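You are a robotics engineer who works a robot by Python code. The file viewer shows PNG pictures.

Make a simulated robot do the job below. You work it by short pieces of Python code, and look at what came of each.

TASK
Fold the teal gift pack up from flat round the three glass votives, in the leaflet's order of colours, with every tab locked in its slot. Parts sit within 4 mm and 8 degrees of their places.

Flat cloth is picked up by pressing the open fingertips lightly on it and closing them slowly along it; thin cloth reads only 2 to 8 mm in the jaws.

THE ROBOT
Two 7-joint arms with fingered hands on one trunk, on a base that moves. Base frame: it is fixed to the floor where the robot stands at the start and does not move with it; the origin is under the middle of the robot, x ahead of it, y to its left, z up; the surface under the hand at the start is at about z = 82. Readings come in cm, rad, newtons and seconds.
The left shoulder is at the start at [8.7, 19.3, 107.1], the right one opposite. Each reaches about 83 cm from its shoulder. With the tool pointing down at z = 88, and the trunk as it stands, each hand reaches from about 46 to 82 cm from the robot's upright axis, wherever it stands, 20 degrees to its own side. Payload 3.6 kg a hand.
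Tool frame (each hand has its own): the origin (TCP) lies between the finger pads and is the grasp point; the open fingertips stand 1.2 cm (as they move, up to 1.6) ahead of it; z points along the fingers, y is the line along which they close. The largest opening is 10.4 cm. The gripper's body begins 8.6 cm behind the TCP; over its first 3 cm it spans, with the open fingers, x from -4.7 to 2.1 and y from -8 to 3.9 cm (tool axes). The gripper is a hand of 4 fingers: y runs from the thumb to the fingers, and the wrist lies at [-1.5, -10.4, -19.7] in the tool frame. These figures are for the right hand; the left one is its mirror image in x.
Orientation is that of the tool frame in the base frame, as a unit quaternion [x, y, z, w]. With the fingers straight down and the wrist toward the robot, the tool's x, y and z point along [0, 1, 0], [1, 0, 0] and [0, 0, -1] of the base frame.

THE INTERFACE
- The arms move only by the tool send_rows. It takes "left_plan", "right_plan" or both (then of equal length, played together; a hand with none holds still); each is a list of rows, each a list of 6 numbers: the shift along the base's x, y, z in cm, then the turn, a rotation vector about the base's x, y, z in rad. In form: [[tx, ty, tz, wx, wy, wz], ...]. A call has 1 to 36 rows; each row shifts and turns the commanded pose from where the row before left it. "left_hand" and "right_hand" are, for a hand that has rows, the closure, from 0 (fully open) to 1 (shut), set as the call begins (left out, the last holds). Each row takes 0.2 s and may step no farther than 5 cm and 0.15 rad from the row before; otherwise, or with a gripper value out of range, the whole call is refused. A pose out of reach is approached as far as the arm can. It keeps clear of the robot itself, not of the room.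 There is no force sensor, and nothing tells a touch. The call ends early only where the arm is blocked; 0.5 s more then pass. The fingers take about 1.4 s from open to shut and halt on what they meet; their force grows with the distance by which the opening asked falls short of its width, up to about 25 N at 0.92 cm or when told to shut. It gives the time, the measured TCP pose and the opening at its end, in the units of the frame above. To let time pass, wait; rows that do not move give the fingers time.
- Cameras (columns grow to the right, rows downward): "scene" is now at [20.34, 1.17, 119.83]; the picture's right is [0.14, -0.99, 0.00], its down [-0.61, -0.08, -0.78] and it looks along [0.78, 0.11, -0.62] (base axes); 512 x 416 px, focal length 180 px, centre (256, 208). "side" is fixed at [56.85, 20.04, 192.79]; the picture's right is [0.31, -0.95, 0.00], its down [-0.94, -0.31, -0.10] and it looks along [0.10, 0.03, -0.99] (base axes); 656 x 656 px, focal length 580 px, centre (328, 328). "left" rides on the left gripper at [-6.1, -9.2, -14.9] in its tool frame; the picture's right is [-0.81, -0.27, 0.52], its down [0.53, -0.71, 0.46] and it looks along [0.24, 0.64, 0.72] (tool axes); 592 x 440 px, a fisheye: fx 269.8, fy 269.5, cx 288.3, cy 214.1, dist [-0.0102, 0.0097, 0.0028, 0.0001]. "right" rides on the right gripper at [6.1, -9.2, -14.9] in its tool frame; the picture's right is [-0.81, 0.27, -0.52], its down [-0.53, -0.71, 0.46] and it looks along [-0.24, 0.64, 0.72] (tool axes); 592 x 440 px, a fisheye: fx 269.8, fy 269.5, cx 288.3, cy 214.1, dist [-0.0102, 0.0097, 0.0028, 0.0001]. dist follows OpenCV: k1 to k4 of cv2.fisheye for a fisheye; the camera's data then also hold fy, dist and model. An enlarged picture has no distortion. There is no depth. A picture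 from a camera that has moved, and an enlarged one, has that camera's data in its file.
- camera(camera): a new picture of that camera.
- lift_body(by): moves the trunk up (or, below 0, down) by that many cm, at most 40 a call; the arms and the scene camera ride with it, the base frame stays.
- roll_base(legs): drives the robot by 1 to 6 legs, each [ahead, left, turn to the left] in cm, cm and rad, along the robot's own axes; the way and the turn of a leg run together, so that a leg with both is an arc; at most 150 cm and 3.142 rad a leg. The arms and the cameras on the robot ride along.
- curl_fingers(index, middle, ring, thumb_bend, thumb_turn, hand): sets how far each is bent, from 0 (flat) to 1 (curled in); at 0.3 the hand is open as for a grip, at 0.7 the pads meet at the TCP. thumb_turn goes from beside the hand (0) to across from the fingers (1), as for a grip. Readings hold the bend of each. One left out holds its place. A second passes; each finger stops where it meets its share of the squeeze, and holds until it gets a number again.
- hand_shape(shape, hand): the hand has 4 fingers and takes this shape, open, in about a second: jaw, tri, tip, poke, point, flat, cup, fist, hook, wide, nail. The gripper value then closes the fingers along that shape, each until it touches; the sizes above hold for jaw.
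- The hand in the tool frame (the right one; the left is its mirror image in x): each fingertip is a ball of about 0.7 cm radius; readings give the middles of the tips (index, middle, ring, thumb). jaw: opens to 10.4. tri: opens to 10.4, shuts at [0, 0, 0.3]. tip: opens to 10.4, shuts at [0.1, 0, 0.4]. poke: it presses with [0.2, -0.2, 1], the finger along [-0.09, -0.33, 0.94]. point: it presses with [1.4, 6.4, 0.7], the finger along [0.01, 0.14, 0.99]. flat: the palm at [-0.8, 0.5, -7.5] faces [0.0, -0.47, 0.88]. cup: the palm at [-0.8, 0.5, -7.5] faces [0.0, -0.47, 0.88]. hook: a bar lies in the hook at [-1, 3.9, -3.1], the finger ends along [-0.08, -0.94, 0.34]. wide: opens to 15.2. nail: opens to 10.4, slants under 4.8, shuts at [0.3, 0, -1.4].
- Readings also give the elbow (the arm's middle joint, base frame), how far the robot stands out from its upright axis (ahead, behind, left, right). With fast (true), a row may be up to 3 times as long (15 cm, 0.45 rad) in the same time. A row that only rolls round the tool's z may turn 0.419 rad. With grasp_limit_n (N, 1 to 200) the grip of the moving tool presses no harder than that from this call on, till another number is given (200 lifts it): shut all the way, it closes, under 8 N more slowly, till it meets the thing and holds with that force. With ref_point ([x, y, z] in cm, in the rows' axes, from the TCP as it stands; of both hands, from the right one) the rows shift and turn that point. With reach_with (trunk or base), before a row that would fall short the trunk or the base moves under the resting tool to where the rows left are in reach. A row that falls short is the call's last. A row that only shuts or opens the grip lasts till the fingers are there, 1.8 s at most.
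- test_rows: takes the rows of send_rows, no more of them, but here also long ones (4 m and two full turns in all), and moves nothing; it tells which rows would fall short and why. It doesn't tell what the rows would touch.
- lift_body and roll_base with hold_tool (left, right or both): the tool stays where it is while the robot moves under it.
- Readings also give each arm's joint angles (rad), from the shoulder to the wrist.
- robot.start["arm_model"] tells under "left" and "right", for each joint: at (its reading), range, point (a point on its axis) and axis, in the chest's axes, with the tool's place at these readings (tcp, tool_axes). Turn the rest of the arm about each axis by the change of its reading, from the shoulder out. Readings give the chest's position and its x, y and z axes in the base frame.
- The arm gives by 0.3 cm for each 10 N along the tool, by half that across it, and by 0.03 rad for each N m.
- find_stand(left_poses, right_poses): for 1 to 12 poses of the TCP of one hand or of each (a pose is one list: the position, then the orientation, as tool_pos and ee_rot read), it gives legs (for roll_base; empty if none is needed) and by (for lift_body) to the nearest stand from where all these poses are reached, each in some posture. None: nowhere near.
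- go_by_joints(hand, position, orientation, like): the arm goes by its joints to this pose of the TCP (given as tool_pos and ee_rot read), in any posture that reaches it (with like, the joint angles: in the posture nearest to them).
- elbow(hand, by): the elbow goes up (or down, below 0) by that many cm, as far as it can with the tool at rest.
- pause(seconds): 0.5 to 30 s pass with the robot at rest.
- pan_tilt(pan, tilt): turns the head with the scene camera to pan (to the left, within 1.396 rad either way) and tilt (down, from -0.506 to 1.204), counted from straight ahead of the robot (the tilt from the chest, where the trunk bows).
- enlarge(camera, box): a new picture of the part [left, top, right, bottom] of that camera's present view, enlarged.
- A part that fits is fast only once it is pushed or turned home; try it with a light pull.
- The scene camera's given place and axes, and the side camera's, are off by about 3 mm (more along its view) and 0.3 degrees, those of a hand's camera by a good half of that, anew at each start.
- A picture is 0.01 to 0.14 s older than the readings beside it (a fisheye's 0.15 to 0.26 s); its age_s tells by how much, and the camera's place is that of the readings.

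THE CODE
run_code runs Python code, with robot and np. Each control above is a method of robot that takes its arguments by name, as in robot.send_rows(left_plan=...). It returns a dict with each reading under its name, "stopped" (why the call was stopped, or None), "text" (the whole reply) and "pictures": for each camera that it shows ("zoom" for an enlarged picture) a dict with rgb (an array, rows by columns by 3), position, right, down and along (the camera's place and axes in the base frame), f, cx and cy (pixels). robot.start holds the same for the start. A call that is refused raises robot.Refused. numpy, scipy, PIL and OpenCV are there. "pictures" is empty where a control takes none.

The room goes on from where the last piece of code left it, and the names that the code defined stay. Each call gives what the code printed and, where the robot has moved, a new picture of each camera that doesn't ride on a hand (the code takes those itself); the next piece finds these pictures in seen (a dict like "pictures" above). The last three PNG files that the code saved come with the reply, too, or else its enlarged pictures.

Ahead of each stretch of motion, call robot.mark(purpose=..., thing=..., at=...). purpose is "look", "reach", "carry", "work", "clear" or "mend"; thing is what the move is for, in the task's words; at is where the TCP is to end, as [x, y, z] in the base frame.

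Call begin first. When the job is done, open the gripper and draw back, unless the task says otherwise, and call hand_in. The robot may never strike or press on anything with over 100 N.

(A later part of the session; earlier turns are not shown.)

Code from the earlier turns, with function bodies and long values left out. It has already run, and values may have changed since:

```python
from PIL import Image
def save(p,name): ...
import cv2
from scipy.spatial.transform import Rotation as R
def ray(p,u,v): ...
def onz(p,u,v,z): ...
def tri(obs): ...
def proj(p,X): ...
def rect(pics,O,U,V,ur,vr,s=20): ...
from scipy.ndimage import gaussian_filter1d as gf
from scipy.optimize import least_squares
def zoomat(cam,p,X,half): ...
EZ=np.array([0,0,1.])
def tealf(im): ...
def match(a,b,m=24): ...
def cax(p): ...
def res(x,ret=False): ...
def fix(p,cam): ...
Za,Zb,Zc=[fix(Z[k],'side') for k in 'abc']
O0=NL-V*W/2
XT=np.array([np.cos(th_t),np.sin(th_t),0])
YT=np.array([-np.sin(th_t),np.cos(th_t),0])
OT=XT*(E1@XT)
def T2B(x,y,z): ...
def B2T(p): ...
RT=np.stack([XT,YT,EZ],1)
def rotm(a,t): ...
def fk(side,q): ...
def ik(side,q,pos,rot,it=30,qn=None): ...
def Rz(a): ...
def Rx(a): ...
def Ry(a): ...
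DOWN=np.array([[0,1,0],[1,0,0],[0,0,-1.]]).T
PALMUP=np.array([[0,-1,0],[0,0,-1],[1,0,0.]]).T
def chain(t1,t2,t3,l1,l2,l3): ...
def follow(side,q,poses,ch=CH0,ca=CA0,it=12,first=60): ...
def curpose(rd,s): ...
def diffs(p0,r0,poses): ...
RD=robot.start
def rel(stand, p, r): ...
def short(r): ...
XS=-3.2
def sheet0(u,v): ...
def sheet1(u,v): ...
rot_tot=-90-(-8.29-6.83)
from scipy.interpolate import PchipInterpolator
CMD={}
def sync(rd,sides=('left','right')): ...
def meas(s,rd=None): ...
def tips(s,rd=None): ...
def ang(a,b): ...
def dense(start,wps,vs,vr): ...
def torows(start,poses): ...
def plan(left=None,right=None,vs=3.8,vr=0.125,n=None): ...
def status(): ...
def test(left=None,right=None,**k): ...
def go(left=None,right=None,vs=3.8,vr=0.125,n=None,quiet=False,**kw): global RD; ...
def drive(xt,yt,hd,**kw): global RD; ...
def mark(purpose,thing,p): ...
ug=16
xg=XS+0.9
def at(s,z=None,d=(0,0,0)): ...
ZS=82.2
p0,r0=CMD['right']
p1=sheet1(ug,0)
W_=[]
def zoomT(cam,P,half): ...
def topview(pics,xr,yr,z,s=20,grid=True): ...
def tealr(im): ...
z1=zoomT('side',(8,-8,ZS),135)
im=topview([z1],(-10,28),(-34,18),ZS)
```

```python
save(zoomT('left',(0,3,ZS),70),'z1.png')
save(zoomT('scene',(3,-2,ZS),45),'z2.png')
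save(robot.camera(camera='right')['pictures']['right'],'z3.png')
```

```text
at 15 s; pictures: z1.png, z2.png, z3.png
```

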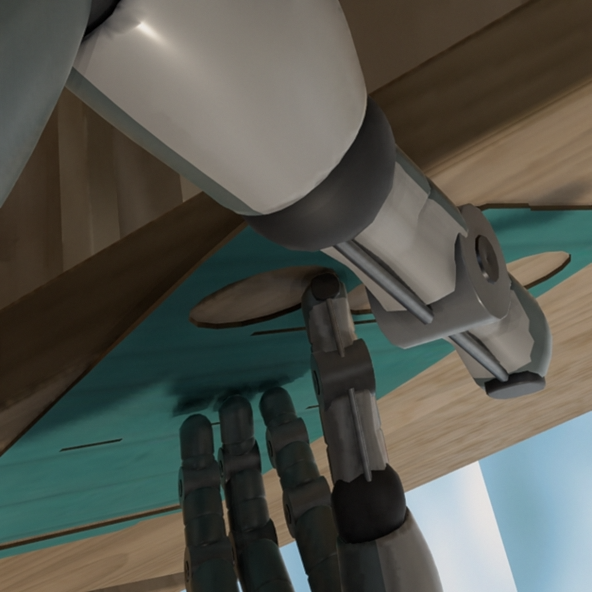

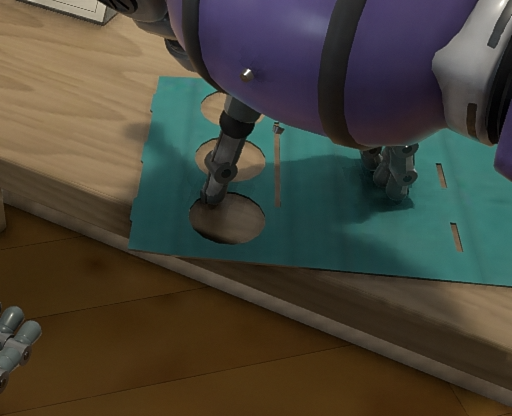

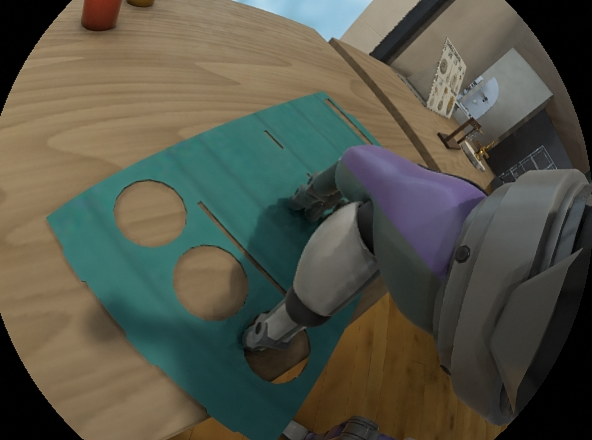

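```python
from scipy.ndimage import map_coordinates
O0[2]=ZS
NL=onz(Za,24,331,ZS);FL=onz(Zc,122,54,ZS);FR=onz(Zc,628,300,ZS)
Uq=(FL-NL)/np.linalg.norm(FL-NL);Vq=np.cross(EZ,Uq)
# symmetric sheet frame from the slots' middles
def centreline():
    O=NL-Vq*9.78
    im,us,vs=rect([Zc,Zb,Za],O,Uq,Vq,(-2,44),(-12,12),s=30);t=tealr(im)>0.06
    cs=[]
    for u in [4.0,11.5,15,18,23,26,30,34,39]:
        j=np.argmin(abs(us-u));row=gf(tealr(im)[j-5:j+5].mean(0),1)>0.08;k=np.nonzero(row)[0];cs.append((u,(vs[k[0]]+vs[k[-1]])/2,vs[k[0]]-vs[k[-1]]))
    return O,np.array(cs)
O_,cs=centreline();print(cs.T)
a,b=np.polyfit(cs[1:,0],cs[1:,1],1);U0=(Uq+a*Vq)/np.hypot(1,a);V0=np.cross(EZ,U0);O0=O_+b*Vq
TPL,tu,tv=rect([Zc,Zb,Za],O0,U0,V0,(-2,44),(-12,12),s=30);TT=cv2.GaussianBlur(np.clip(tealr(TPL),-0.05,0.2),(0,0),2.5)
gy,gx=np.gradient(TT);mag=np.hypot(gx,gy);ii,jj=np.nonzero((mag>0.012)&(TPL.sum(2)>0))
sel=np.random.RandomState(0).choice(len(ii),6000,replace=False);ii,jj=ii[sel],jj[sel]
ok=~((tu[ii]<4)&(tv[jj]<-6));ii,jj=ii[ok],jj[ok]
EU,EV,ET=tu[ii],tv[jj],TT[ii,jj]
def sp(S,u,v,z=None):
    a=np.radians(S[2]);u=np.asarray(u,float);v=np.asarray(v,float)
    return np.stack([S[0]+u*np.cos(a)-v*np.sin(a),S[1]+u*np.sin(a)+v*np.cos(a),0*u+0*v+(ZS if z is None else z)],-1)
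def fitsheet(p,S,umin=-5,umax=50):
    m=(EU>umin)&(EU<umax);S=np.array(S,float)
    for sg in [6,3,1.3]:
        I=cv2.GaussianBlur(np.clip(tealr(p['rgb']),-0.05,0.2),(0,0),sg)
        def f(S):
            q=proj(p,OT+sp(S,EU[m],EV[m])@RT.T)-0.5
            return map_coordinates(I,[q[:,1],q[:,0]],order=1,mode='nearest')-ET[m]
        s=least_squares(f,S,loss='cauchy',f_scale=0.03,diff_step=None,x_scale=[0.1,0.1,0.3]);S=s.x
    return S,np.median(abs(s.fun))
z1=zoomT('side',(12,-10,ZS),140)
SH,e=fitsheet(z1,[5.1,7.3,-68.4]);print(SH,e)
def drawsheet(im,S,xr,yr,s):
    P=sp(S,EU,EV);im=im.copy()
    for p in P[np.abs(ET-0.075)<0.03]:
        y=int((xr[1]-p[0])*s);x=int((yr[1]-p[1])*s)
        if 0<=y<im.shape[0] and 0<=x<im.shape[1]: im[y,x]=(255,0,0)
    return im
Image.fromarray(drawsheet(topview([z1],(-10,30),(-36,16),ZS),SH,(-10,30),(-36,16),20)).save('m.png')
SG=np.array([XS+9.8,11.0,-90.])
psi=35
Rh=Rz(psi)@DOWN@Rx(-1.0);ti=Rh@np.array([0.56,5.77,0.33]);uh=22.2+ti[1];vh=1.0
dA=SH[2]-SG[2]
pa=sp(SH,uh,vh,82.85);pb=sp(SG,uh,vh,82.85);print(pa,pb,dA)
Rw=[at('right',85.0),((CMD['right'][0]+pa)/2*[1,1,0]+[0,0,86],Rz(10)@DOWN),(pa+[0,0,1.8],Rz(dA)@Rh),(pa,Rz(dA)@Rh,0.6)]
test(right=Rw+[(pb,Rh)])
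y0=SG[1]-13.35
Lw=[(np.array([xg,y0+11.8,82.1]),PALMUP)]
for s in np.linspace(0,1,13)[1:]:
    y,z=chain(90*s,90*s,90*s,3.2,7.2,1.3);Lw.append((np.array([xg,y0+y,82.1+z]),Rx(270*s)@PALMUP))
test(left=Lw)
```

```text
[[ 4.   11.5  15.   18.   23.   26.   30.   34.   39.  ]
 [ 0.17  0.42  0.12  0.1   0.1   0.07  0.05  0.02  0.  ]
 [19.53 18.97 19.57 19.53 19.53 19.53 19.57 19.57 19.53]]
[  5.35   7.47 -68.93] 0.01586783
[ 15.62 -16.4   82.85] [  7.6  -14.97  82.85] 21.07303301263036
test 23 rows: right hand would fall short: row 16, 17 (row 16: joint 7 at its end (1 is at the shoulder); short by 0.4 cm and 0.087 rad; another posture of the arm reaches the last pose; with reach_with the robot looks for a place from which the rows are in reach)
test 41 rows: left hand would fall short: row 19, 20, 21, 22, 23, 24, 25, 26, 27, 28, 29, 30, 31, 32, 33, 34, 35, 36 (row 19: the arm would meet the other arm; short by 1.9 cm and 0.279 rad; another posture of the arm reaches the last pose; with reach_with the robot looks for a place from which the rows are in reach)
at 15 s; pictures: scene, side, m.png
```

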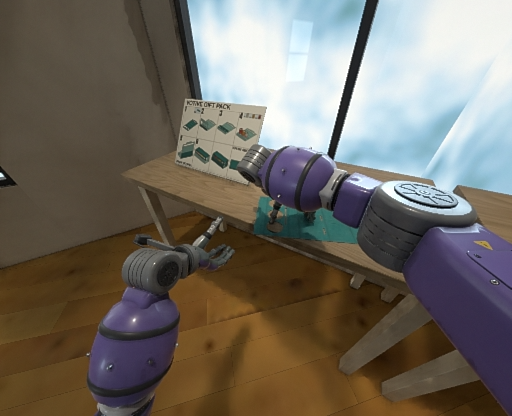

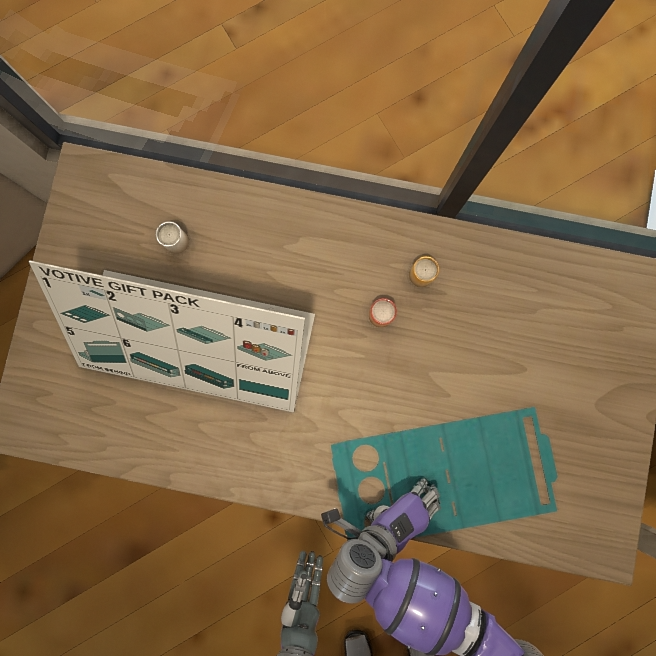

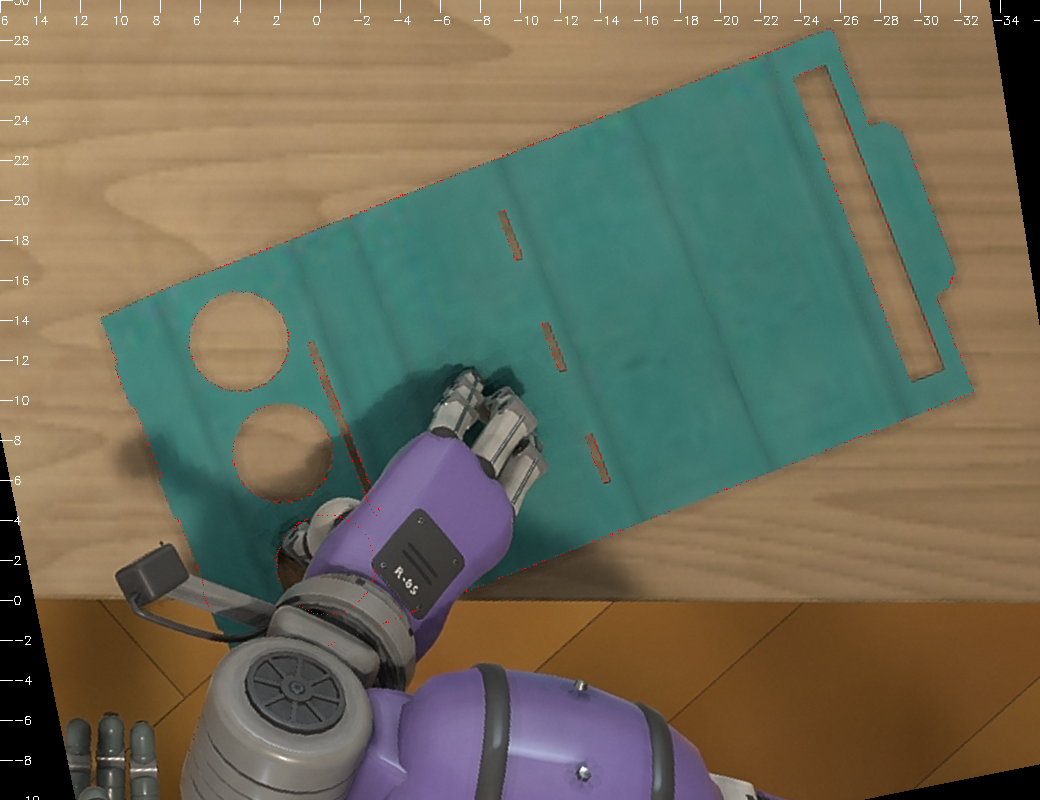

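```python
psi=28
Rh=Rz(psi)@DOWN@Rx(-1.0);ti=Rh@np.array([0.56,5.77,0.33]);uh=22.2+ti[1];vh=1.5
pa=sp(SH,uh,vh,82.85);pb=sp(SG,uh,vh,82.85)
Rw=[at('right',84.5),((CMD['right'][0]+pa)/2*[1,1,0]+[0,0,85.5],Rz(0)@DOWN),(pa+[0,0,1.5],Rz(dA)@Rh),(pa,Rz(dA)@Rh,0.6)]
test(right=Rw+[(pb,Rh)])
Lh=[CMD['left']]*5+Lw;Rh_=Rw+[(pb,Rh)]*(len(Lw)+1)
r=robot.test_rows(left_plan=torows(CMD['left'],[a[:2] for a in Lh]),right_plan=torows(CMD['right'],[a[:2] for a in Rh_]));print(r['text'])
```

```text
test 21 rows: every row is in reach
right hand would fall short: row 4 (row 4: joint 7 at its end (1 is at the shoulder); short by 0.8 cm and 0.017 rad; another posture of the arm reaches the last pose; with reach_with the robot looks for a place from which the rows are in reach)
left fingertips at the last pose, as now bent (base frame): [[33.7, -11.4, 83.5], [33.8, -11.5, 85.2], [33.4, -11.7, 86.9], [32.2, 0.2, 84.1]]
right fingertips at the last pose, as now bent (base frame): [[48.0, -5.6, 82.6], [49.0, -6.9, 82.5], [50.0, -8.3, 82.9], [38.9, -12.6, 82.5]]
at 15 s; pictures: scene, side
```

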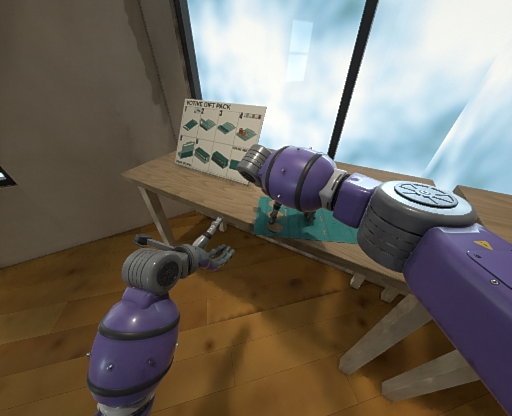

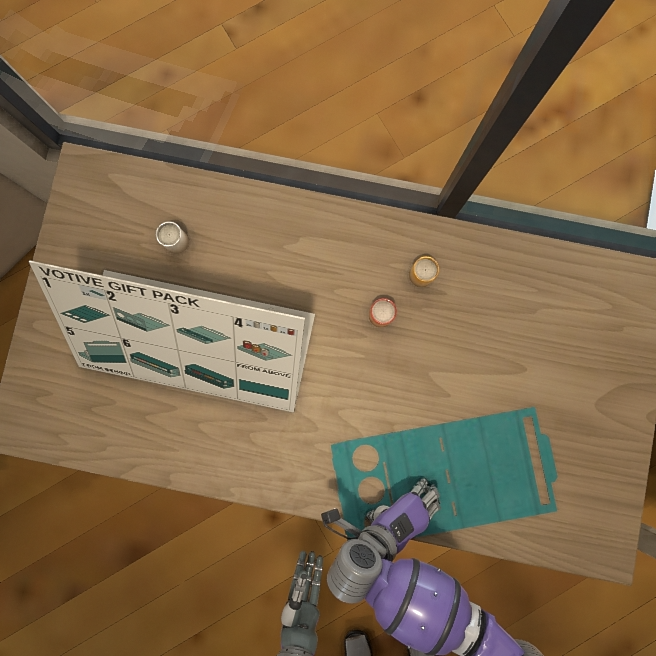

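```python
psi=24
Rh=Rz(psi)@DOWN@Rx(-1.0);ti=Rh@np.array([0.56,5.77,0.33]);uh=22.2+ti[1];vh=1.5
pa=sp(SH,uh,vh,82.87);pb=sp(SG,uh,vh,82.87)
Rw=[at('right',84.5)+(1.5,),((CMD['right'][0]+pa)/2*[1,1,0]+[0,0,85.5],Rz(-2)@DOWN),(pa+[0,0,1.5],Rz(dA)@Rh),(pa,Rz(dA)@Rh,0.6)]
if test(right=Rw+[(pb,Rh)]):
    mark('mend','teal gift pack',pa)
    go(right=Rw,right_hand=0.0);print(tips('right')[:,2]-0.7)
    mark('carry','teal gift pack',pb)
    go(right=[(pb,Rh)],n=14);print(tips('right'))
    z1=zoomT('side',(7,-9,ZS),140)
    SH,e=fitsheet(z1,SG+[0.5,-0.5,2]);print(SH,e)
    Image.fromarray(drawsheet(topview([z1],(-10,24),(-36,16),ZS),SH,(-10,24),(-36,16),20)).save('m.png')
```

```text
test 21 rows: every row is in reach
t 19.5 rows 18
left pos [-8.49 11.37 82.42] dev [ 0.01 -0.03  0.12] rotdev [ 0.22 -0.13 -0.06] w 10.38 q [ 0.61  0.05  0.04  2.28  0.34 -1.41  2.88]
right pos [ 15.65 -15.55  83.31] dev [-0.11 -0.18  0.44] rotdev [ 0.33 -0.31 -0.22] w 9.95 q [ 2.1   0.74 -1.6   1.36 -1.77  0.83 -2.88]
[82.43 82.34 82.75 82.36]
t 22.7 rows 14
left pos [-8.48 11.38 82.41] dev [ 0.02 -0.02  0.11] rotdev [ 0.17 -0.07 -0.01] w 10.38 q [ 0.61  0.06  0.03  2.28  0.35 -1.4   2.88]
right pos [  8.24 -14.08  82.98] dev [ 0.14 -0.02  0.11] rotdev [ 0.13 -0.48 -0.16] w 9.97 q [ 2.14  0.78 -1.67  1.79 -2.23  1.11 -2.01]
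[[ 13.3  -11.23  82.8 ]
 [ 14.18 -12.56  82.71]
 [ 14.73 -14.28  83.13]
 [  2.71 -16.37  82.74]]
[  5.23  10.13 -82.16] 0.015576586
at 23 s; pictures: scene, side, m.png
```

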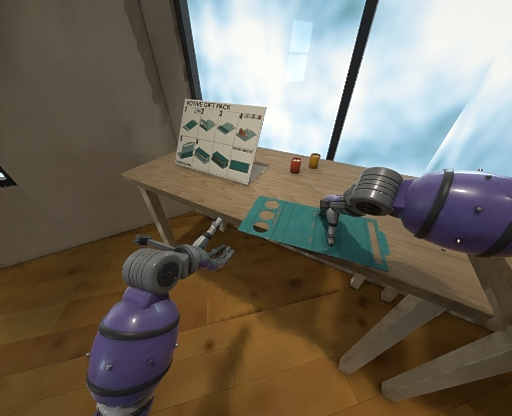

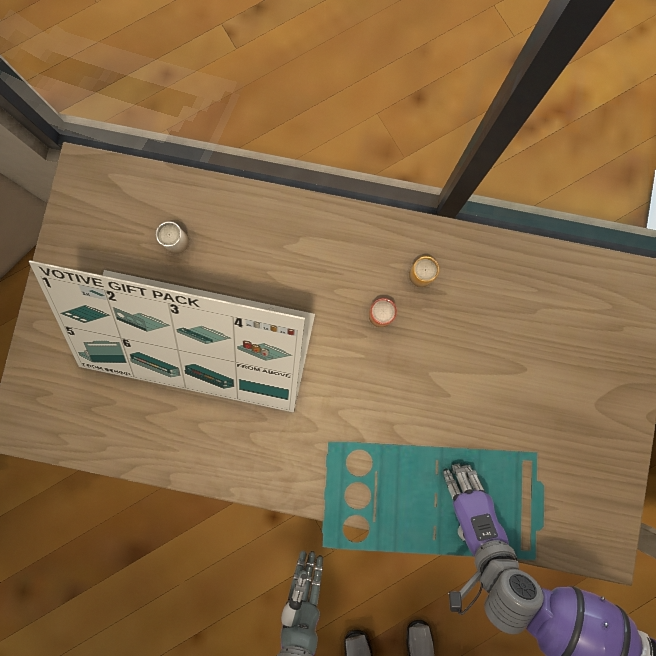

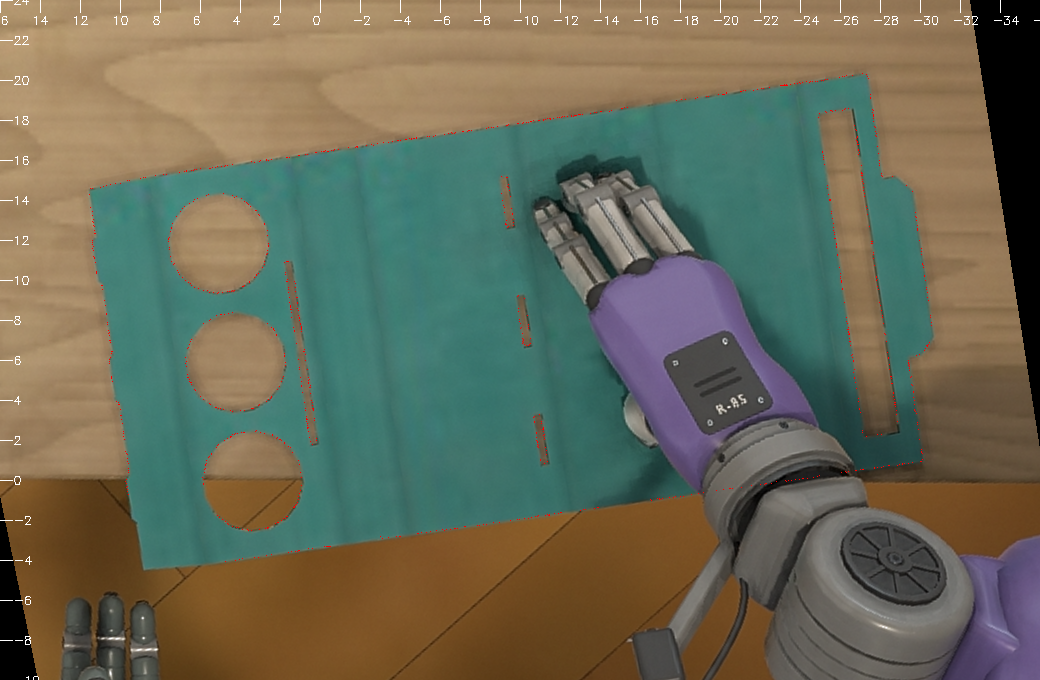

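```python
H1,L1,L2=13.35,3.15,7.25;L3=1.48;VG=-9.0;ZM=82.1
def trayp(t1,t2,t3,S=None,l3=None,dv=0,du=0,dz=0):
    S=SH if S is None else S
    y,z=chain(t1,t2,t3,L1,L2,l3 or L3)
    return sp(S,H1-y+du,VG+dv,ZM+z+dz),Rz(S[2]+90)@Rx(t1+t2+t3)@PALMUP
TH=[(0,0,0),(12,10,7),(45,24,15),(80,35,25),(98,45,60),(98,60,92),(93,76,102),(90,83,97),(90,90,90)]
def thpath(TH,i0,i1,fn,k=4,**kw):
    f=PchipInterpolator(np.arange(len(TH)),np.array(TH,float))
    return [fn(*f(x),**kw) for x in np.linspace(i0,i1,int(round((i1-i0)*k))+1)[1:]]
g0=trayp(0,0,0,dz=0.05);print(g0[0])
mark('reach','teal gift pack',g0[0])
RD=robot.hand_shape(shape='tri',hand='left');print(RD['left_fingertips'],RD['left_bend'])
test(left=[trayp(0,0,0,dv=-3),g0]+thpath(TH,0,8,trayp))
```

```text
[-3.48  7.44 82.15]
[[-0.88, 5.72, 0.38], [0.94, 5.93, 0.36], [2.55, -0.67, -5.22], [-0.02, -5.94, 0.23]] [0.31, 0.3, 0.93, 0.3, 0.97]
test 42 rows: every row is in reach
at 24 s; pictures: scene, side
```

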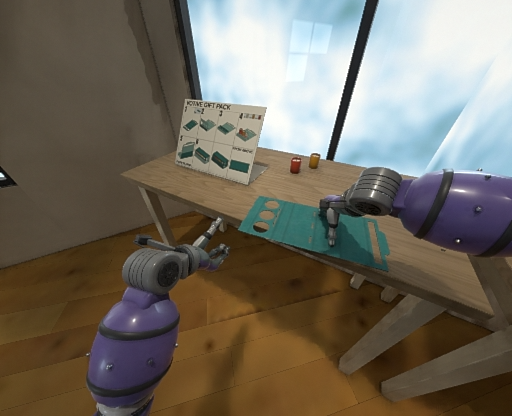

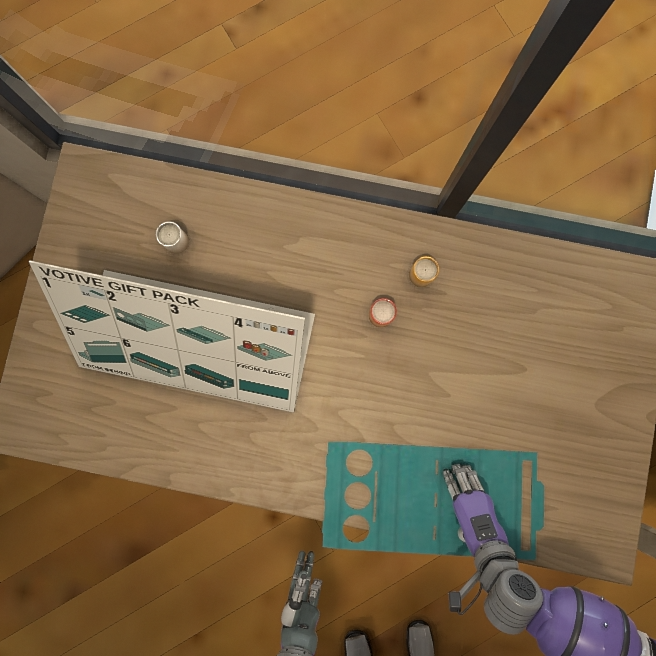

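```python
L3=1.25
g0=trayp(0,0,0,dz=0.05)
go(left=[trayp(0,0,0,dv=-3,dz=0.05),g0+(1.0,)],right=[at('right',82.78)],left_hand=0.8,vs=1.5)
print(RD['left_fingertips']);print(tips('left'))
def tosheet(P,S=None):
    S=SH if S is None else S;P=np.atleast_2d(P);a=np.radians(S[2]);d=P[:,:2]-S[:2]
    return np.stack([d@[np.cos(a),np.sin(a)],d@[-np.sin(a),np.cos(a)],P[:,2]],1)
print(tosheet(tips('left')))
def dots(p,P,col=(255,0,0),r=2,im=None):
    im=np.ascontiguousarray(p['rgb']).astype(np.uint8).copy() if im is None else im
    for q in proj(p,OT+np.atleast_2d(P)@RT.T): cv2.circle(im,(int(round(q[0]-.5)),int(round(q[1]-.5))),r,col,-1)
    return im
for i,(cam,h) in enumerate([('side',50),('scene',35),('left',90)]):
    z=zoomT(cam,g0[0],h);im=dots(z,tips('left')[[0,1,3]]);im=dots(z,sp(SH,[-0.07,2.95,10.2,2.95],[-9.6,-9.78,-9.78,-5]),(255,255,0),im=im);Image.fromarray(im).save(f'z{i+1}.png')
```

```text
t 25.7 rows 8
left pos [-3.35  7.18 82.21] dev [ 0.1  -0.04  0.06] rotdev [ 0.17 -0.17 -0.01] w 2.06 q [ 0.68 -0.14 -0.14  2.16 -0.03 -1.34  3.01]
right pos [  8.22 -14.07  83.01] dev [ 0.12 -0.01  0.23] rotdev [ 0.16 -0.64 -0.16] w 9.98 q [ 2.14  0.78 -1.67  1.79 -2.23  1.11 -2.01]
[[-0.86, 1.82, 0.4], [0.94, 1.73, 0.4], [2.55, -0.64, -5.44], [-0.02, -1.82, 0.32]]
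[[-3.06  8.09 80.39]
 [-2.82  6.31 80.48]
 [-8.39  3.91 82.83]
 [-3.04  7.24 84.03]]
[[  0.89  -8.5   80.39]
 [  2.69  -8.5   80.48]
 [  4.3  -14.35  82.83]
 [  1.73  -8.59  84.03]]
at 26 s; pictures: scene, side, z1.png, z2.png, z3.png
```

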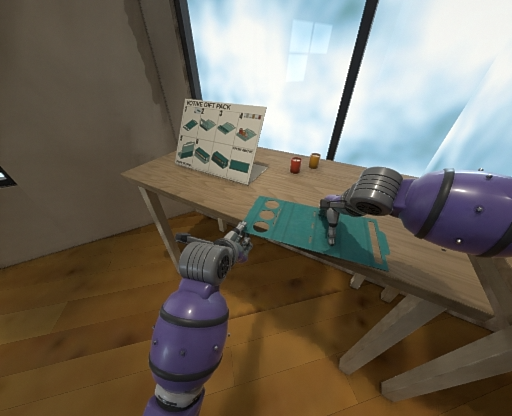

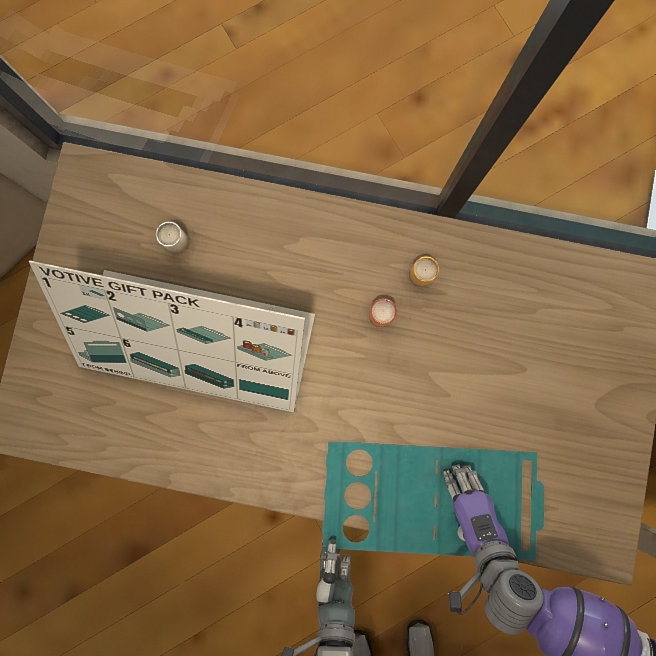

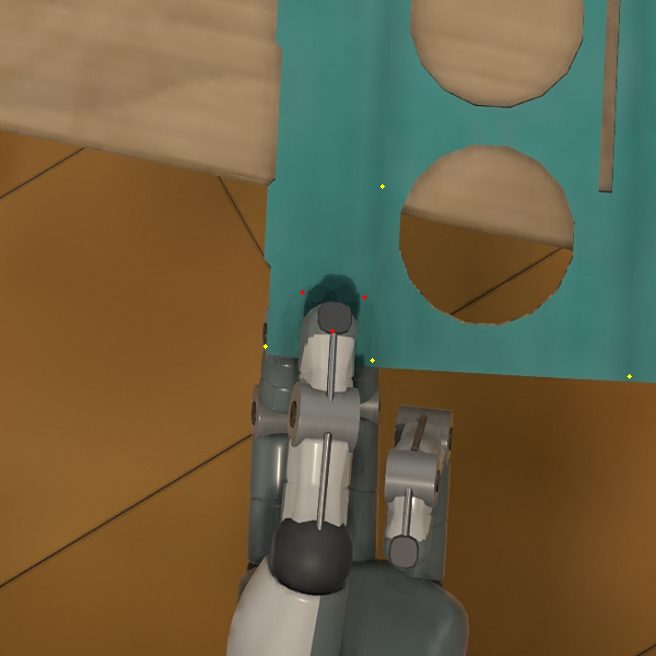

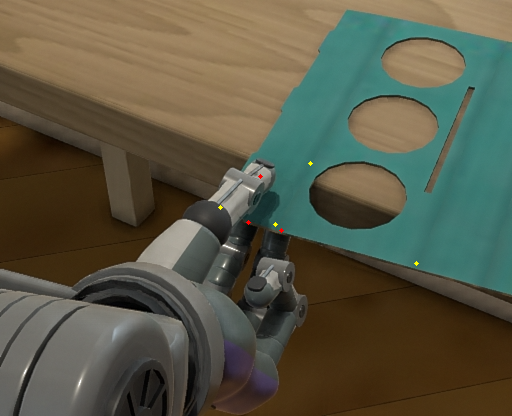

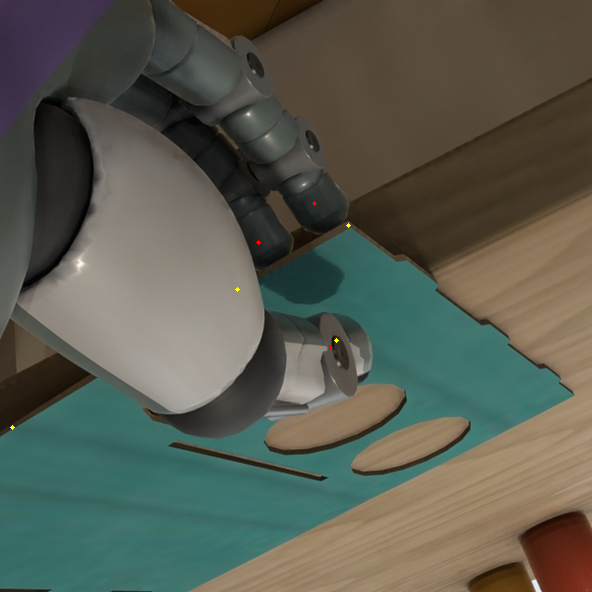

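```python
def truesheet(S):
    p=sp(S,0,-0.14);return np.array([p[0],p[1],S[2]+0.23])
SHf=SH.copy();SH=truesheet(SHf);VG=-9.1
go(left=[trayp(0,0,0,dz=0.05)],n=1,quiet=True)
mark('work','teal gift pack',trayp(*TH[3])[0])
RD=robot.send_rows(left_plan=[[0,0,0,0,0,0]],left_hand=1.0);status();print(RD['left_fingertips'],RD['left_bend'])
print(tosheet(tips('left')))
if RD['left_gripper_width']<0.6:
    go(left=thpath(TH,0,3,trayp),vs=1.5,vr=0.12);print(RD['left_fingertips'],RD['left_bend'])
for i,(cam,h) in enumerate([('side',100),('scene',55)]):
    save(zoomT(cam,sp(SH,14,-3,86),h),f'z{i+1}.png')
save(robot.camera(camera='right')['pictures']['right'],'z3.png')
```

```text
left pos [-3.65  7.21 82.22] dev [0.03 0.06 0.07] rotdev [ 0.11  0.   -0.31] w 0.0 q [ 0.68 -0.14 -0.15  2.17 -0.04 -1.34  3.01]
right pos [  8.02 -14.14  83.16] dev [-0.08 -0.08  0.38] rotdev [ 0.16 -0.64 -0.16] w 9.94 q [ 2.14  0.78 -1.67  1.79 -2.23  1.11 -2.01]
[[-0.89, 0.49, 0.33], [0.95, 0.6, 0.45], [2.55, -0.64, -5.44], [0.0, -0.82, 0.2]] [0.7, 0.7, 0.95, 0.7, 1.0]
[[  0.76  -8.73  81.73]
 [  2.6   -8.62  81.62]
 [  4.17 -14.52  82.85]
 [  1.65  -8.86  83.04]]
t 32.5 rows 22
left pos [-1.58 -7.8  92.73] dev [-0.02  0.03  0.15] rotdev [-0.12 -0.35  0.27] w 0.0 q [ 1.13  0.15 -1.26  1.76 -1.48 -1.48  2.22]
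right pos [  8.02 -14.16  83.21] dev [-0.08 -0.1   0.43] rotdev [ 0.06 -0.57 -0.16] w 10.25 q [ 2.14  0.78 -1.67  1.79 -2.22  1.11 -2.01]
[[-0.89, 0.55, 0.45], [0.78, 0.47, 0.28], [2.54, -0.45, -6.6], [-0.2, -0.57, 0.23]] [0.69, 0.71, 1.0, 0.7, 1.0]
at 32 s; pictures: scene, side, z1.png, z2.png, z3.png
```

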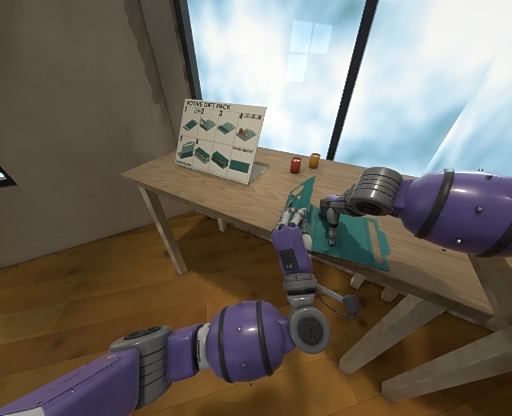

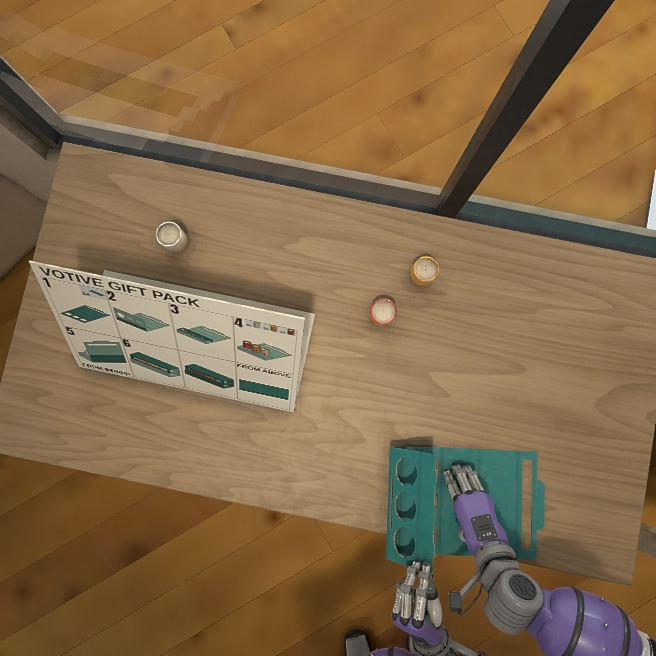

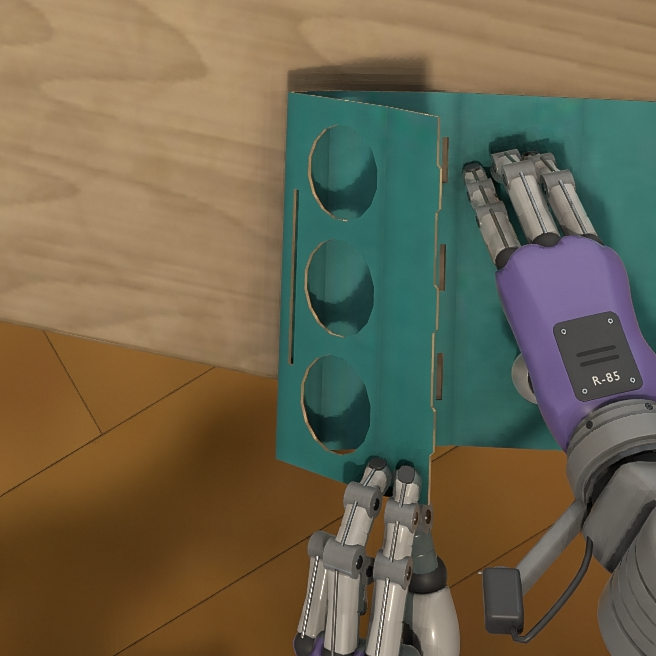

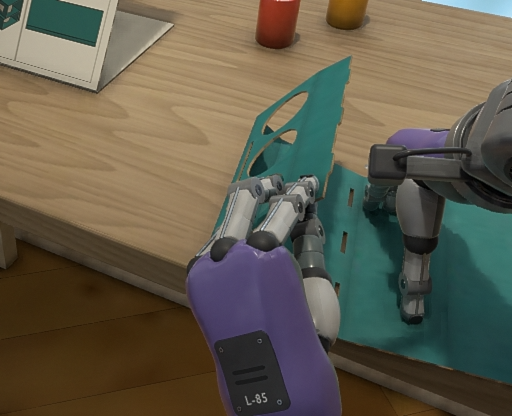

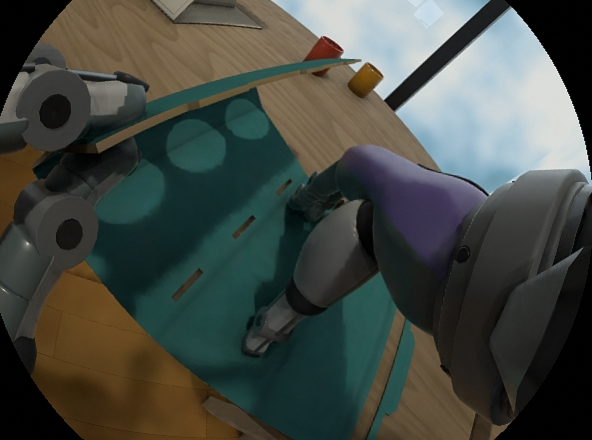

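```python
HU=[21.45,13.35,10.2,2.95]; HL=[21.45,28.4,35.6]
def fold(S,T,u,v,w=0,TL=(0,0,0)):
    # sheet coords (u,v,w above mid-plane) -> table frame; T=(t0..t3) tray hinges, TL lid hinges; t0 lifts the floor off the back wall
    u=np.atleast_1d(np.array(u,float));v=np.broadcast_to(v,u.shape).astype(float);a=u.copy();z=np.broadcast_to(w,u.shape).astype(float).copy()
    for h,t in list(zip(HU,T))[::-1]:
        m=u<h;c,s=np.cos(np.radians(t)),np.sin(np.radians(t));d=a[m]-h;zz=z[m]
        a[m]=h+d*c+zz*s;z[m]=-d*s+zz*c
    for h,t in list(zip(HL,TL))[::-1]:
        m=u>h;c,s=np.cos(np.radians(t)),np.sin(np.radians(t));d=a[m]-h;zz=z[m]
        a[m]=h+d*c-zz*s;z[m]=d*s+zz*c
    P=sp(S,a,v);P[:,2]=ZM+z;return P
def seg(a,b,n=12): return np.linspace(a,b,n)
HW=9.78
OUT=[seg((-0.07,s*9.6),(2.95,s*HW)) for s in (1,-1)]+[seg((2.95,s*HW),(39.35,s*HW),150) for s in (1,-1)]+[seg((-0.07,-9.6),(-0.07,9.6),40),seg((39.35,-HW),(39.35,HW),40),seg((40.7,-3.9),(40.7,3.9))]
for h in HU+HL[1:]: OUT.append(seg((h,-HW),(h,HW),25))
for c in (-6,0,6):
    t=np.linspace(0,2*np.pi,30);OUT.append(np.stack([5.98+2.47*np.cos(t),c+2.47*np.sin(t)],1))
    for uu in (20.37,20.73): OUT.append(seg((uu,c-1.27),(uu,c+1.27),6))
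    OUT.append(seg((-0.3,c-1.05),(-0.3,c+1.05),6))
for uu in (9.09,9.45): OUT.append(seg((uu,-4.62),(uu,4.62),20))
for uu in (36.53,38.33): OUT.append(seg((uu,-8.17),(uu,8.17),30))
OUT=np.vstack(OUT)
def overlay(p,S,T,TL=(0,0,0),w=0):
    return dots(p,fold(S,T,OUT[:,0],OUT[:,1],w,TL),r=1)
P1=zoomT('side',sp(SH,14,-3,86),100);P2=zoomT('scene',sp(SH,14,-3,86),55);P3=fix(robot.camera(camera='right')['pictures']['right'],'right')
obs=[(P1,(-0.07,9.6),(438,117)),(P1,(10.2,HW),(290,93)),(P1,(10.2,-HW),(276,458)),(P1,(9.27,4.62),(296,189)),(P1,(9.27,-4.62),(292,364)),(P1,(5.98,6),(343,172)),(P1,(5.98,0),(339,288)),(P1,(5.98,-6),(335,403)),(P1,(-0.07,-9.6),(431,505)),
(P2,(-0.07,9.6),(351,57)),(P3,(-0.07,9.6),(361,60)),(P3,(-0.07,-9.6),(97,149)),(P3,(13.35,HW),(257,87)),(P3,(20.55,-6),(187,284)),(P3,(20.55,0),(244,226)),(P3,(20.55,6),(284,187)),(P2,(20.55,0),(344,243)),(P2,(20.55,6),(351,197))]
def fitT(obs,T0,S0_,freeS=True,TL0=None):
    def f(x):
        S=x[:3];T=x[3:7];TL=x[7:10] if TL0 is not None else (0,0,0);o=[]
        for p,(u,v),q in obs:
            X=T2B(*fold(S,T,[u],[v],0,TL)[0]);oo,d=ray(p,*q);e=(X-oo)-d*((X-oo)@d);o+=list(e)
        return np.r_[o,(S-S0_)*[1,1,0.3]*(0.3 if freeS else 100),(T-np.array(T0))*0.002]
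    s=least_squares(f,np.r_[S0_,T0,TL0 if TL0 is not None else []],loss='soft_l1',f_scale=0.2);return s.x,np.linalg.norm(s.fun[:3*len(obs)].reshape(-1,3),axis=1)
x,e=fitT(obs,[0,80,35,25],SH);print(SH,x,e)
for i,p in enumerate([P1,P2,P3]): Image.fromarray(overlay(p,x[:3],x[3:7])).save(f'z{i+1}.png')
```

```text
[  5.09  10.11 -81.93] [  4.76  10.14 -81.34  13.81  28.48  88.1    6.59] [0.06 0.12 0.05 0.09 0.06 0.07 0.02 0.09 0.2  0.06 0.31 0.16 2.   0.1  0.1  0.15 0.23 0.21]
at 32 s; pictures: z1.png, z2.png, z3.png
```

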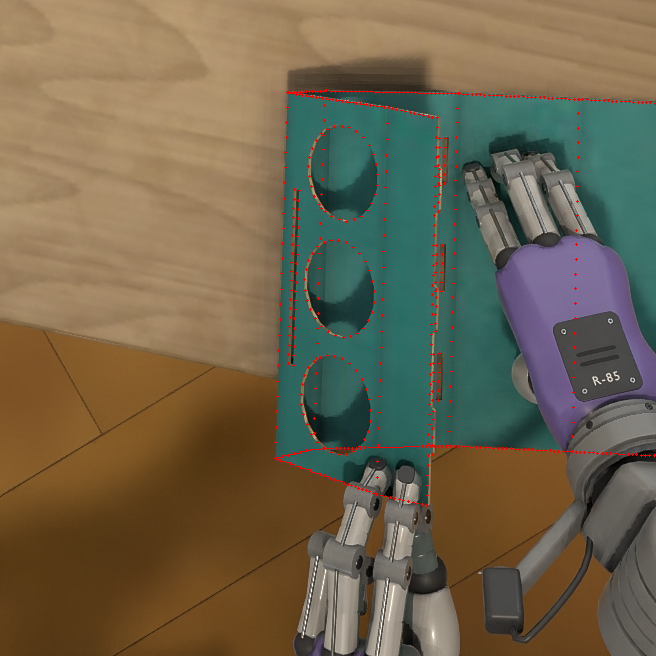

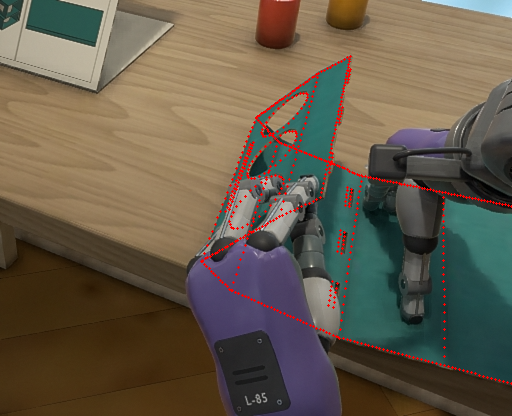

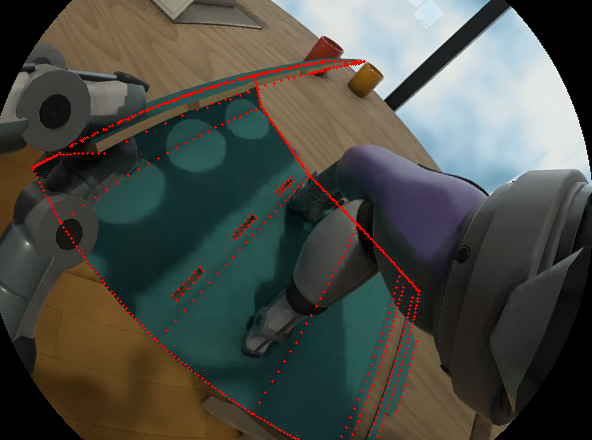

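```python
z1=zoomT('side',(7,-18,ZS),100);SHf,e=fitsheet(z1,SHf,umin=21.6);SH=truesheet(SHf);print(SH,e)
x,e=fitT([o for i,o in enumerate(obs) if i!=12],[13,28,88,6],SH,False);print(x,e);TN=x[3:7].copy()
def legframe(T,S=None):
    S=SH if S is None else S
    return fold(S,T,[1.7],[VG])[0],Rz(S[2]+90)@Rx(sum(T))@PALMUP
def bind(T,side='left',fr=None):
    p,r=(fr or legframe)(T);return r.T@(CMD[side][0]-p),r.T@CMD[side][1]
GB=bind(TN);print('grip offset',GB[0],np.degrees(R.from_matrix(GB[1]).as_rotvec()))
def legp(*T):
    p,r=legframe(T);return p+r@GB[0],r@GB[1]
TH=[tuple(TN),(12,30,92,50),(10,32,99,100)]
Lw=thpath(TH,0,2,legp)
if test(left=Lw):
    mark('work','teal gift pack',Lw[-1][0])
    go(left=Lw,vs=1.5,vr=0.12);print(RD['left_fingertips'],RD['left_bend'])
def look3(S,c=(16,-3,85)):
    global P1,P2,P3
    P1=zoomT('side',sp(S,*c),85);P2=zoomT('scene',sp(S,*c),50);P3=fix(robot.camera(camera='right')['pictures']['right'],'right')
def show3(S,T,TL=(0,0,0)):
    for i,p in enumerate([P1,P2,P3]): Image.fromarray(overlay(p,S,T,TL)).save(f'z{i+1}.png')
look3(SH);show3(SH,TH[-1])
```

```text
[  4.87   9.98 -81.39] 0.0058936737
[  4.87   9.98 -81.39  13.29  27.39  87.88   9.86] [0.07 0.09 0.09 0.11 0.08 0.03 0.07 0.   0.25 0.07 0.28 0.19 0.26 0.26 0.28 0.11 0.04]
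grip offset [-0.05  0.04  0.08] [ 0.35 -0.41  1.58]
test 16 rows: every row is in reach
t 36.1 rows 16
left pos [-1.58 -8.76 89.15] dev [-0.14 -0.16  0.09] rotdev [-0.33 -0.08 -0.01] w 0.0 q [ 1.52  0.65 -1.57  2.02 -1.22 -0.73  0.93]
right pos [  8.09 -14.18  83.32] dev [-0.01 -0.12  0.54] rotdev [ 0.16 -0.64 -0.06] w 9.44 q [ 2.14  0.78 -1.67  1.79 -2.22  1.11 -2.01]
[[-0.99, 0.55, 0.51], [0.8, 0.43, 0.3], [2.54, -0.45, -6.6], [-0.2, -0.57, 0.23]] [0.67, 0.71, 1.0, 0.7, 1.0]
at 38 s; pictures: scene, side, z1.png, z2.png, z3.png
```

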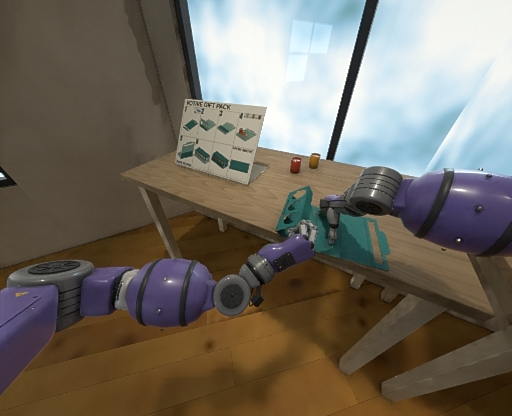

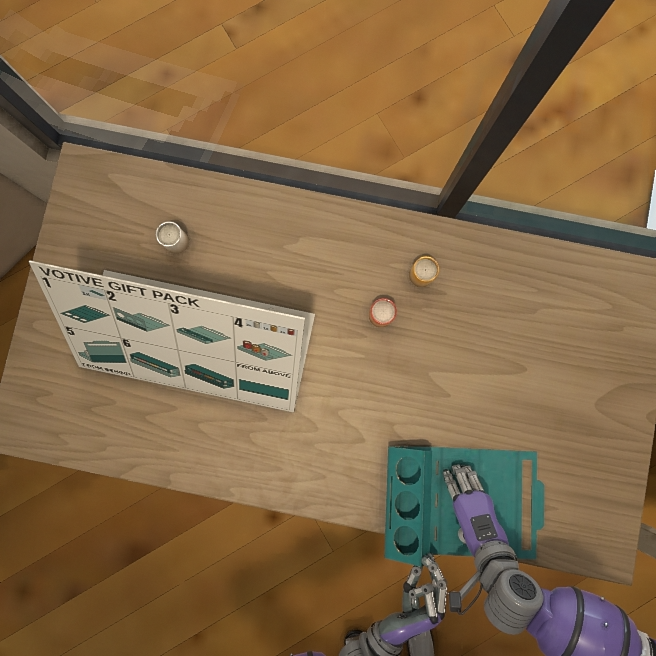

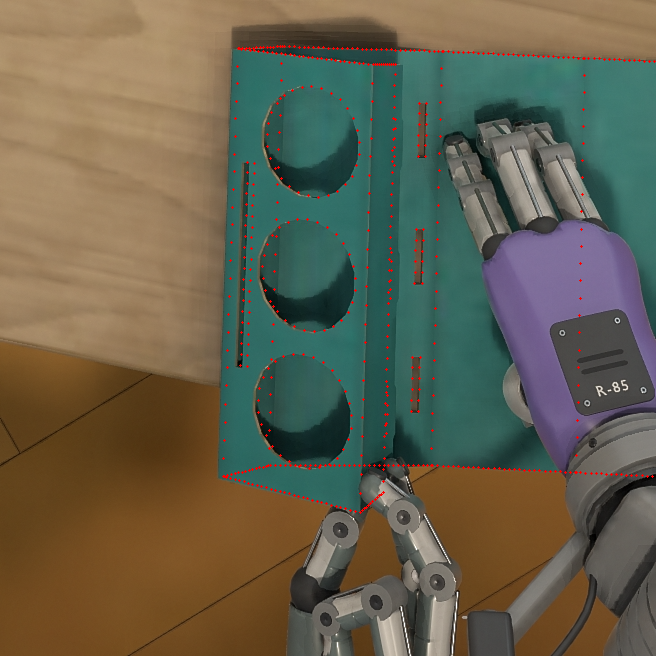

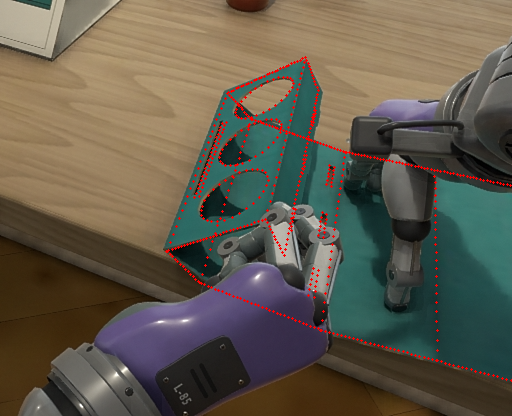

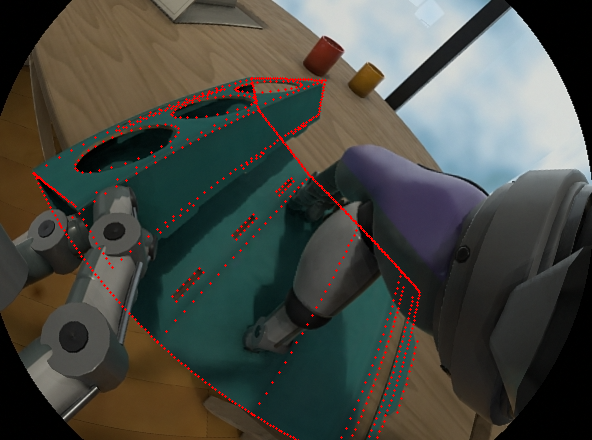

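```python
PAN=[-0.07,2.95,10.2,13.35,21.45,28.4,35.6,39.35]
def visible(S,T,TL,P,cam):
    vis=np.ones(len(P),bool);D=P-cam
    for a,b in zip(PAN[:-1],PAN[1:]):
        A,B,C=fold(S,T,[a+1e-4,b-1e-4,a+1e-4],[0,0,1],0,TL);eu=(B-A)/np.linalg.norm(B-A);ev=C-A;n=np.cross(eu,ev)
        t=((A-cam)@n)/(D@n+1e-9);X=cam+D*t[:,None];u=(X-A)@eu+a;v=(X-A)@ev
        hit=(t>0)&((1-t)*np.linalg.norm(D,axis=1)>0.6)&(u>a)&(u<b)&(abs(v)<HW)
        for c in(-6,0,6): hit&=np.hypot(u-5.98,v-c)>2.47
        vis&=~hit
    return vis
def densify():
    o=[seg((-0.07,s*9.6),(2.9,s*HW),25) for s in (1,-1)]+[seg((3,s*HW),(39.35,s*HW),220) for s in (1,-1)]
    for a,b in[(-9.6,-7.3),(-4.7,-1.3),(1.3,4.7),(7.3,9.6)]: o.append(seg((-0.07,a),(-0.07,b),14))
    for a,b in[(-HW,-4.7),(4.7,HW)]: o.append(seg((39.35,a),(39.35,b),20))
    o.append(seg((40.7,-3.9),(40.7,3.9),30))
    for c in (-6,0,6):
        t=np.linspace(0,2*np.pi,60);o.append(np.stack([5.98+2.45*np.cos(t),c+2.45*np.sin(t)],1))
        for uu in (20.37,20.73): o.append(seg((uu,c-1.2),(uu,c+1.2),8))
        o.append(seg((-0.3,c-1.0),(-0.3,c+1.0),10))
    for uu in (9.09,9.45): o.append(seg((uu,-4.6),(uu,4.6),30))
    for uu in (36.53,38.33): o.append(seg((uu,-8.17),(uu,8.17),50))
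    return np.vstack(o)
DN=densify()
def edgefit(pics,S,T,TL=(0,0,0),free='0123',creases=(2.95,10.2),umax=50,umin=-5):
    pts=np.vstack([DN]+[seg((h,-HW),(h,HW),50) for h in creases]);pts=pts[(pts[:,0]<umax)&(pts[:,0]>umin)]
    x0=np.r_[S,T,TL].astype(float);idx=[{'x':0,'y':1,'a':2,'0':3,'1':4,'2':5,'3':6,'4':7,'5':8,'6':9}[c] for c in free]
    DT=[]
    for p in pics:
        g=cv2.GaussianBlur((np.log(np.asarray(p['rgb']).astype(np.float32)+12)*70-150).clip(0,255),(0,0),1.0).astype(np.uint8)
        DT.append(cv2.distanceTransform(255-cv2.Canny(g,14,36,L2gradient=True),cv2.DIST_L2,5))
    for fs in [0.3,0.15,0.08]:
        P=fold(x0[:3],x0[3:7],pts[:,0],pts[:,1],0,x0[7:]);ms=[];sc=[]
        for p in pics:
            c=B2T(p['position']);q=proj(p,OT+P@RT.T);h,w=p['rgb'].shape[:2]
            m=visible(x0[:3],x0[3:7],x0[7:],P,c)&(q[:,0]>4)&(q[:,0]<w-4)&(q[:,1]>4)&(q[:,1]<h-4);ms.append(m);sc.append(np.linalg.norm(P[m]-c,axis=1)/p['f'])
        def f(y):
            x=x0.copy();x[idx]=y;P=OT+fold(x[:3],x[3:7],pts[:,0],pts[:,1],0,x[7:])@RT.T;o=[]
            for p,d,m,s in zip(pics,DT,ms,sc):
                q=proj(p,P[m])-0.5;o.append(map_coordinates(d,[q[:,1],q[:,0]],order=1,mode='nearest')*s)
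            return np.concatenate(o)
        st=np.array([0.03,0.03,0.1]+[0.3]*7)[idx]
        jac=lambda y:np.stack([(f(y+e)-f(y-e))/(2*e.sum()) for e in np.diag(st)],1)
        s=least_squares(f,x0[idx],jac=jac,loss='cauchy',f_scale=fs,x_scale=st,max_nfev=30);x0[idx]=s.x
    return x0[:3],x0[3:7],x0[7:],(s.fun<0.1).mean()
P3z=zoomT('right',sp(SH,18,-1,86),130)
for pics in ([P1,P2,P3z],[P1,P2]):
    print(edgefit(pics,SH,(10,32,99,95),umax=30))
S_,TN,_,q=edgefit([P1,P2,P3z],SH,(10,32,99,95),umax=30);P3=P3z;show3(SH,TN);print(sum(TN))
```

```text
(array([  4.87,   9.98, -81.39]), array([ 14.04,  17.36, 112.68,  89.3 ]), array([0., 0., 0.]), np.float64(0.8271007479102508))
(array([  4.87,   9.98, -81.39]), array([ 15.19,  14.65, 114.79,  89.4 ]), array([0., 0., 0.]), np.float64(0.828890266584005))
233.37387407959372
at 40 s; pictures: z1.png, z2.png, z3.png
```

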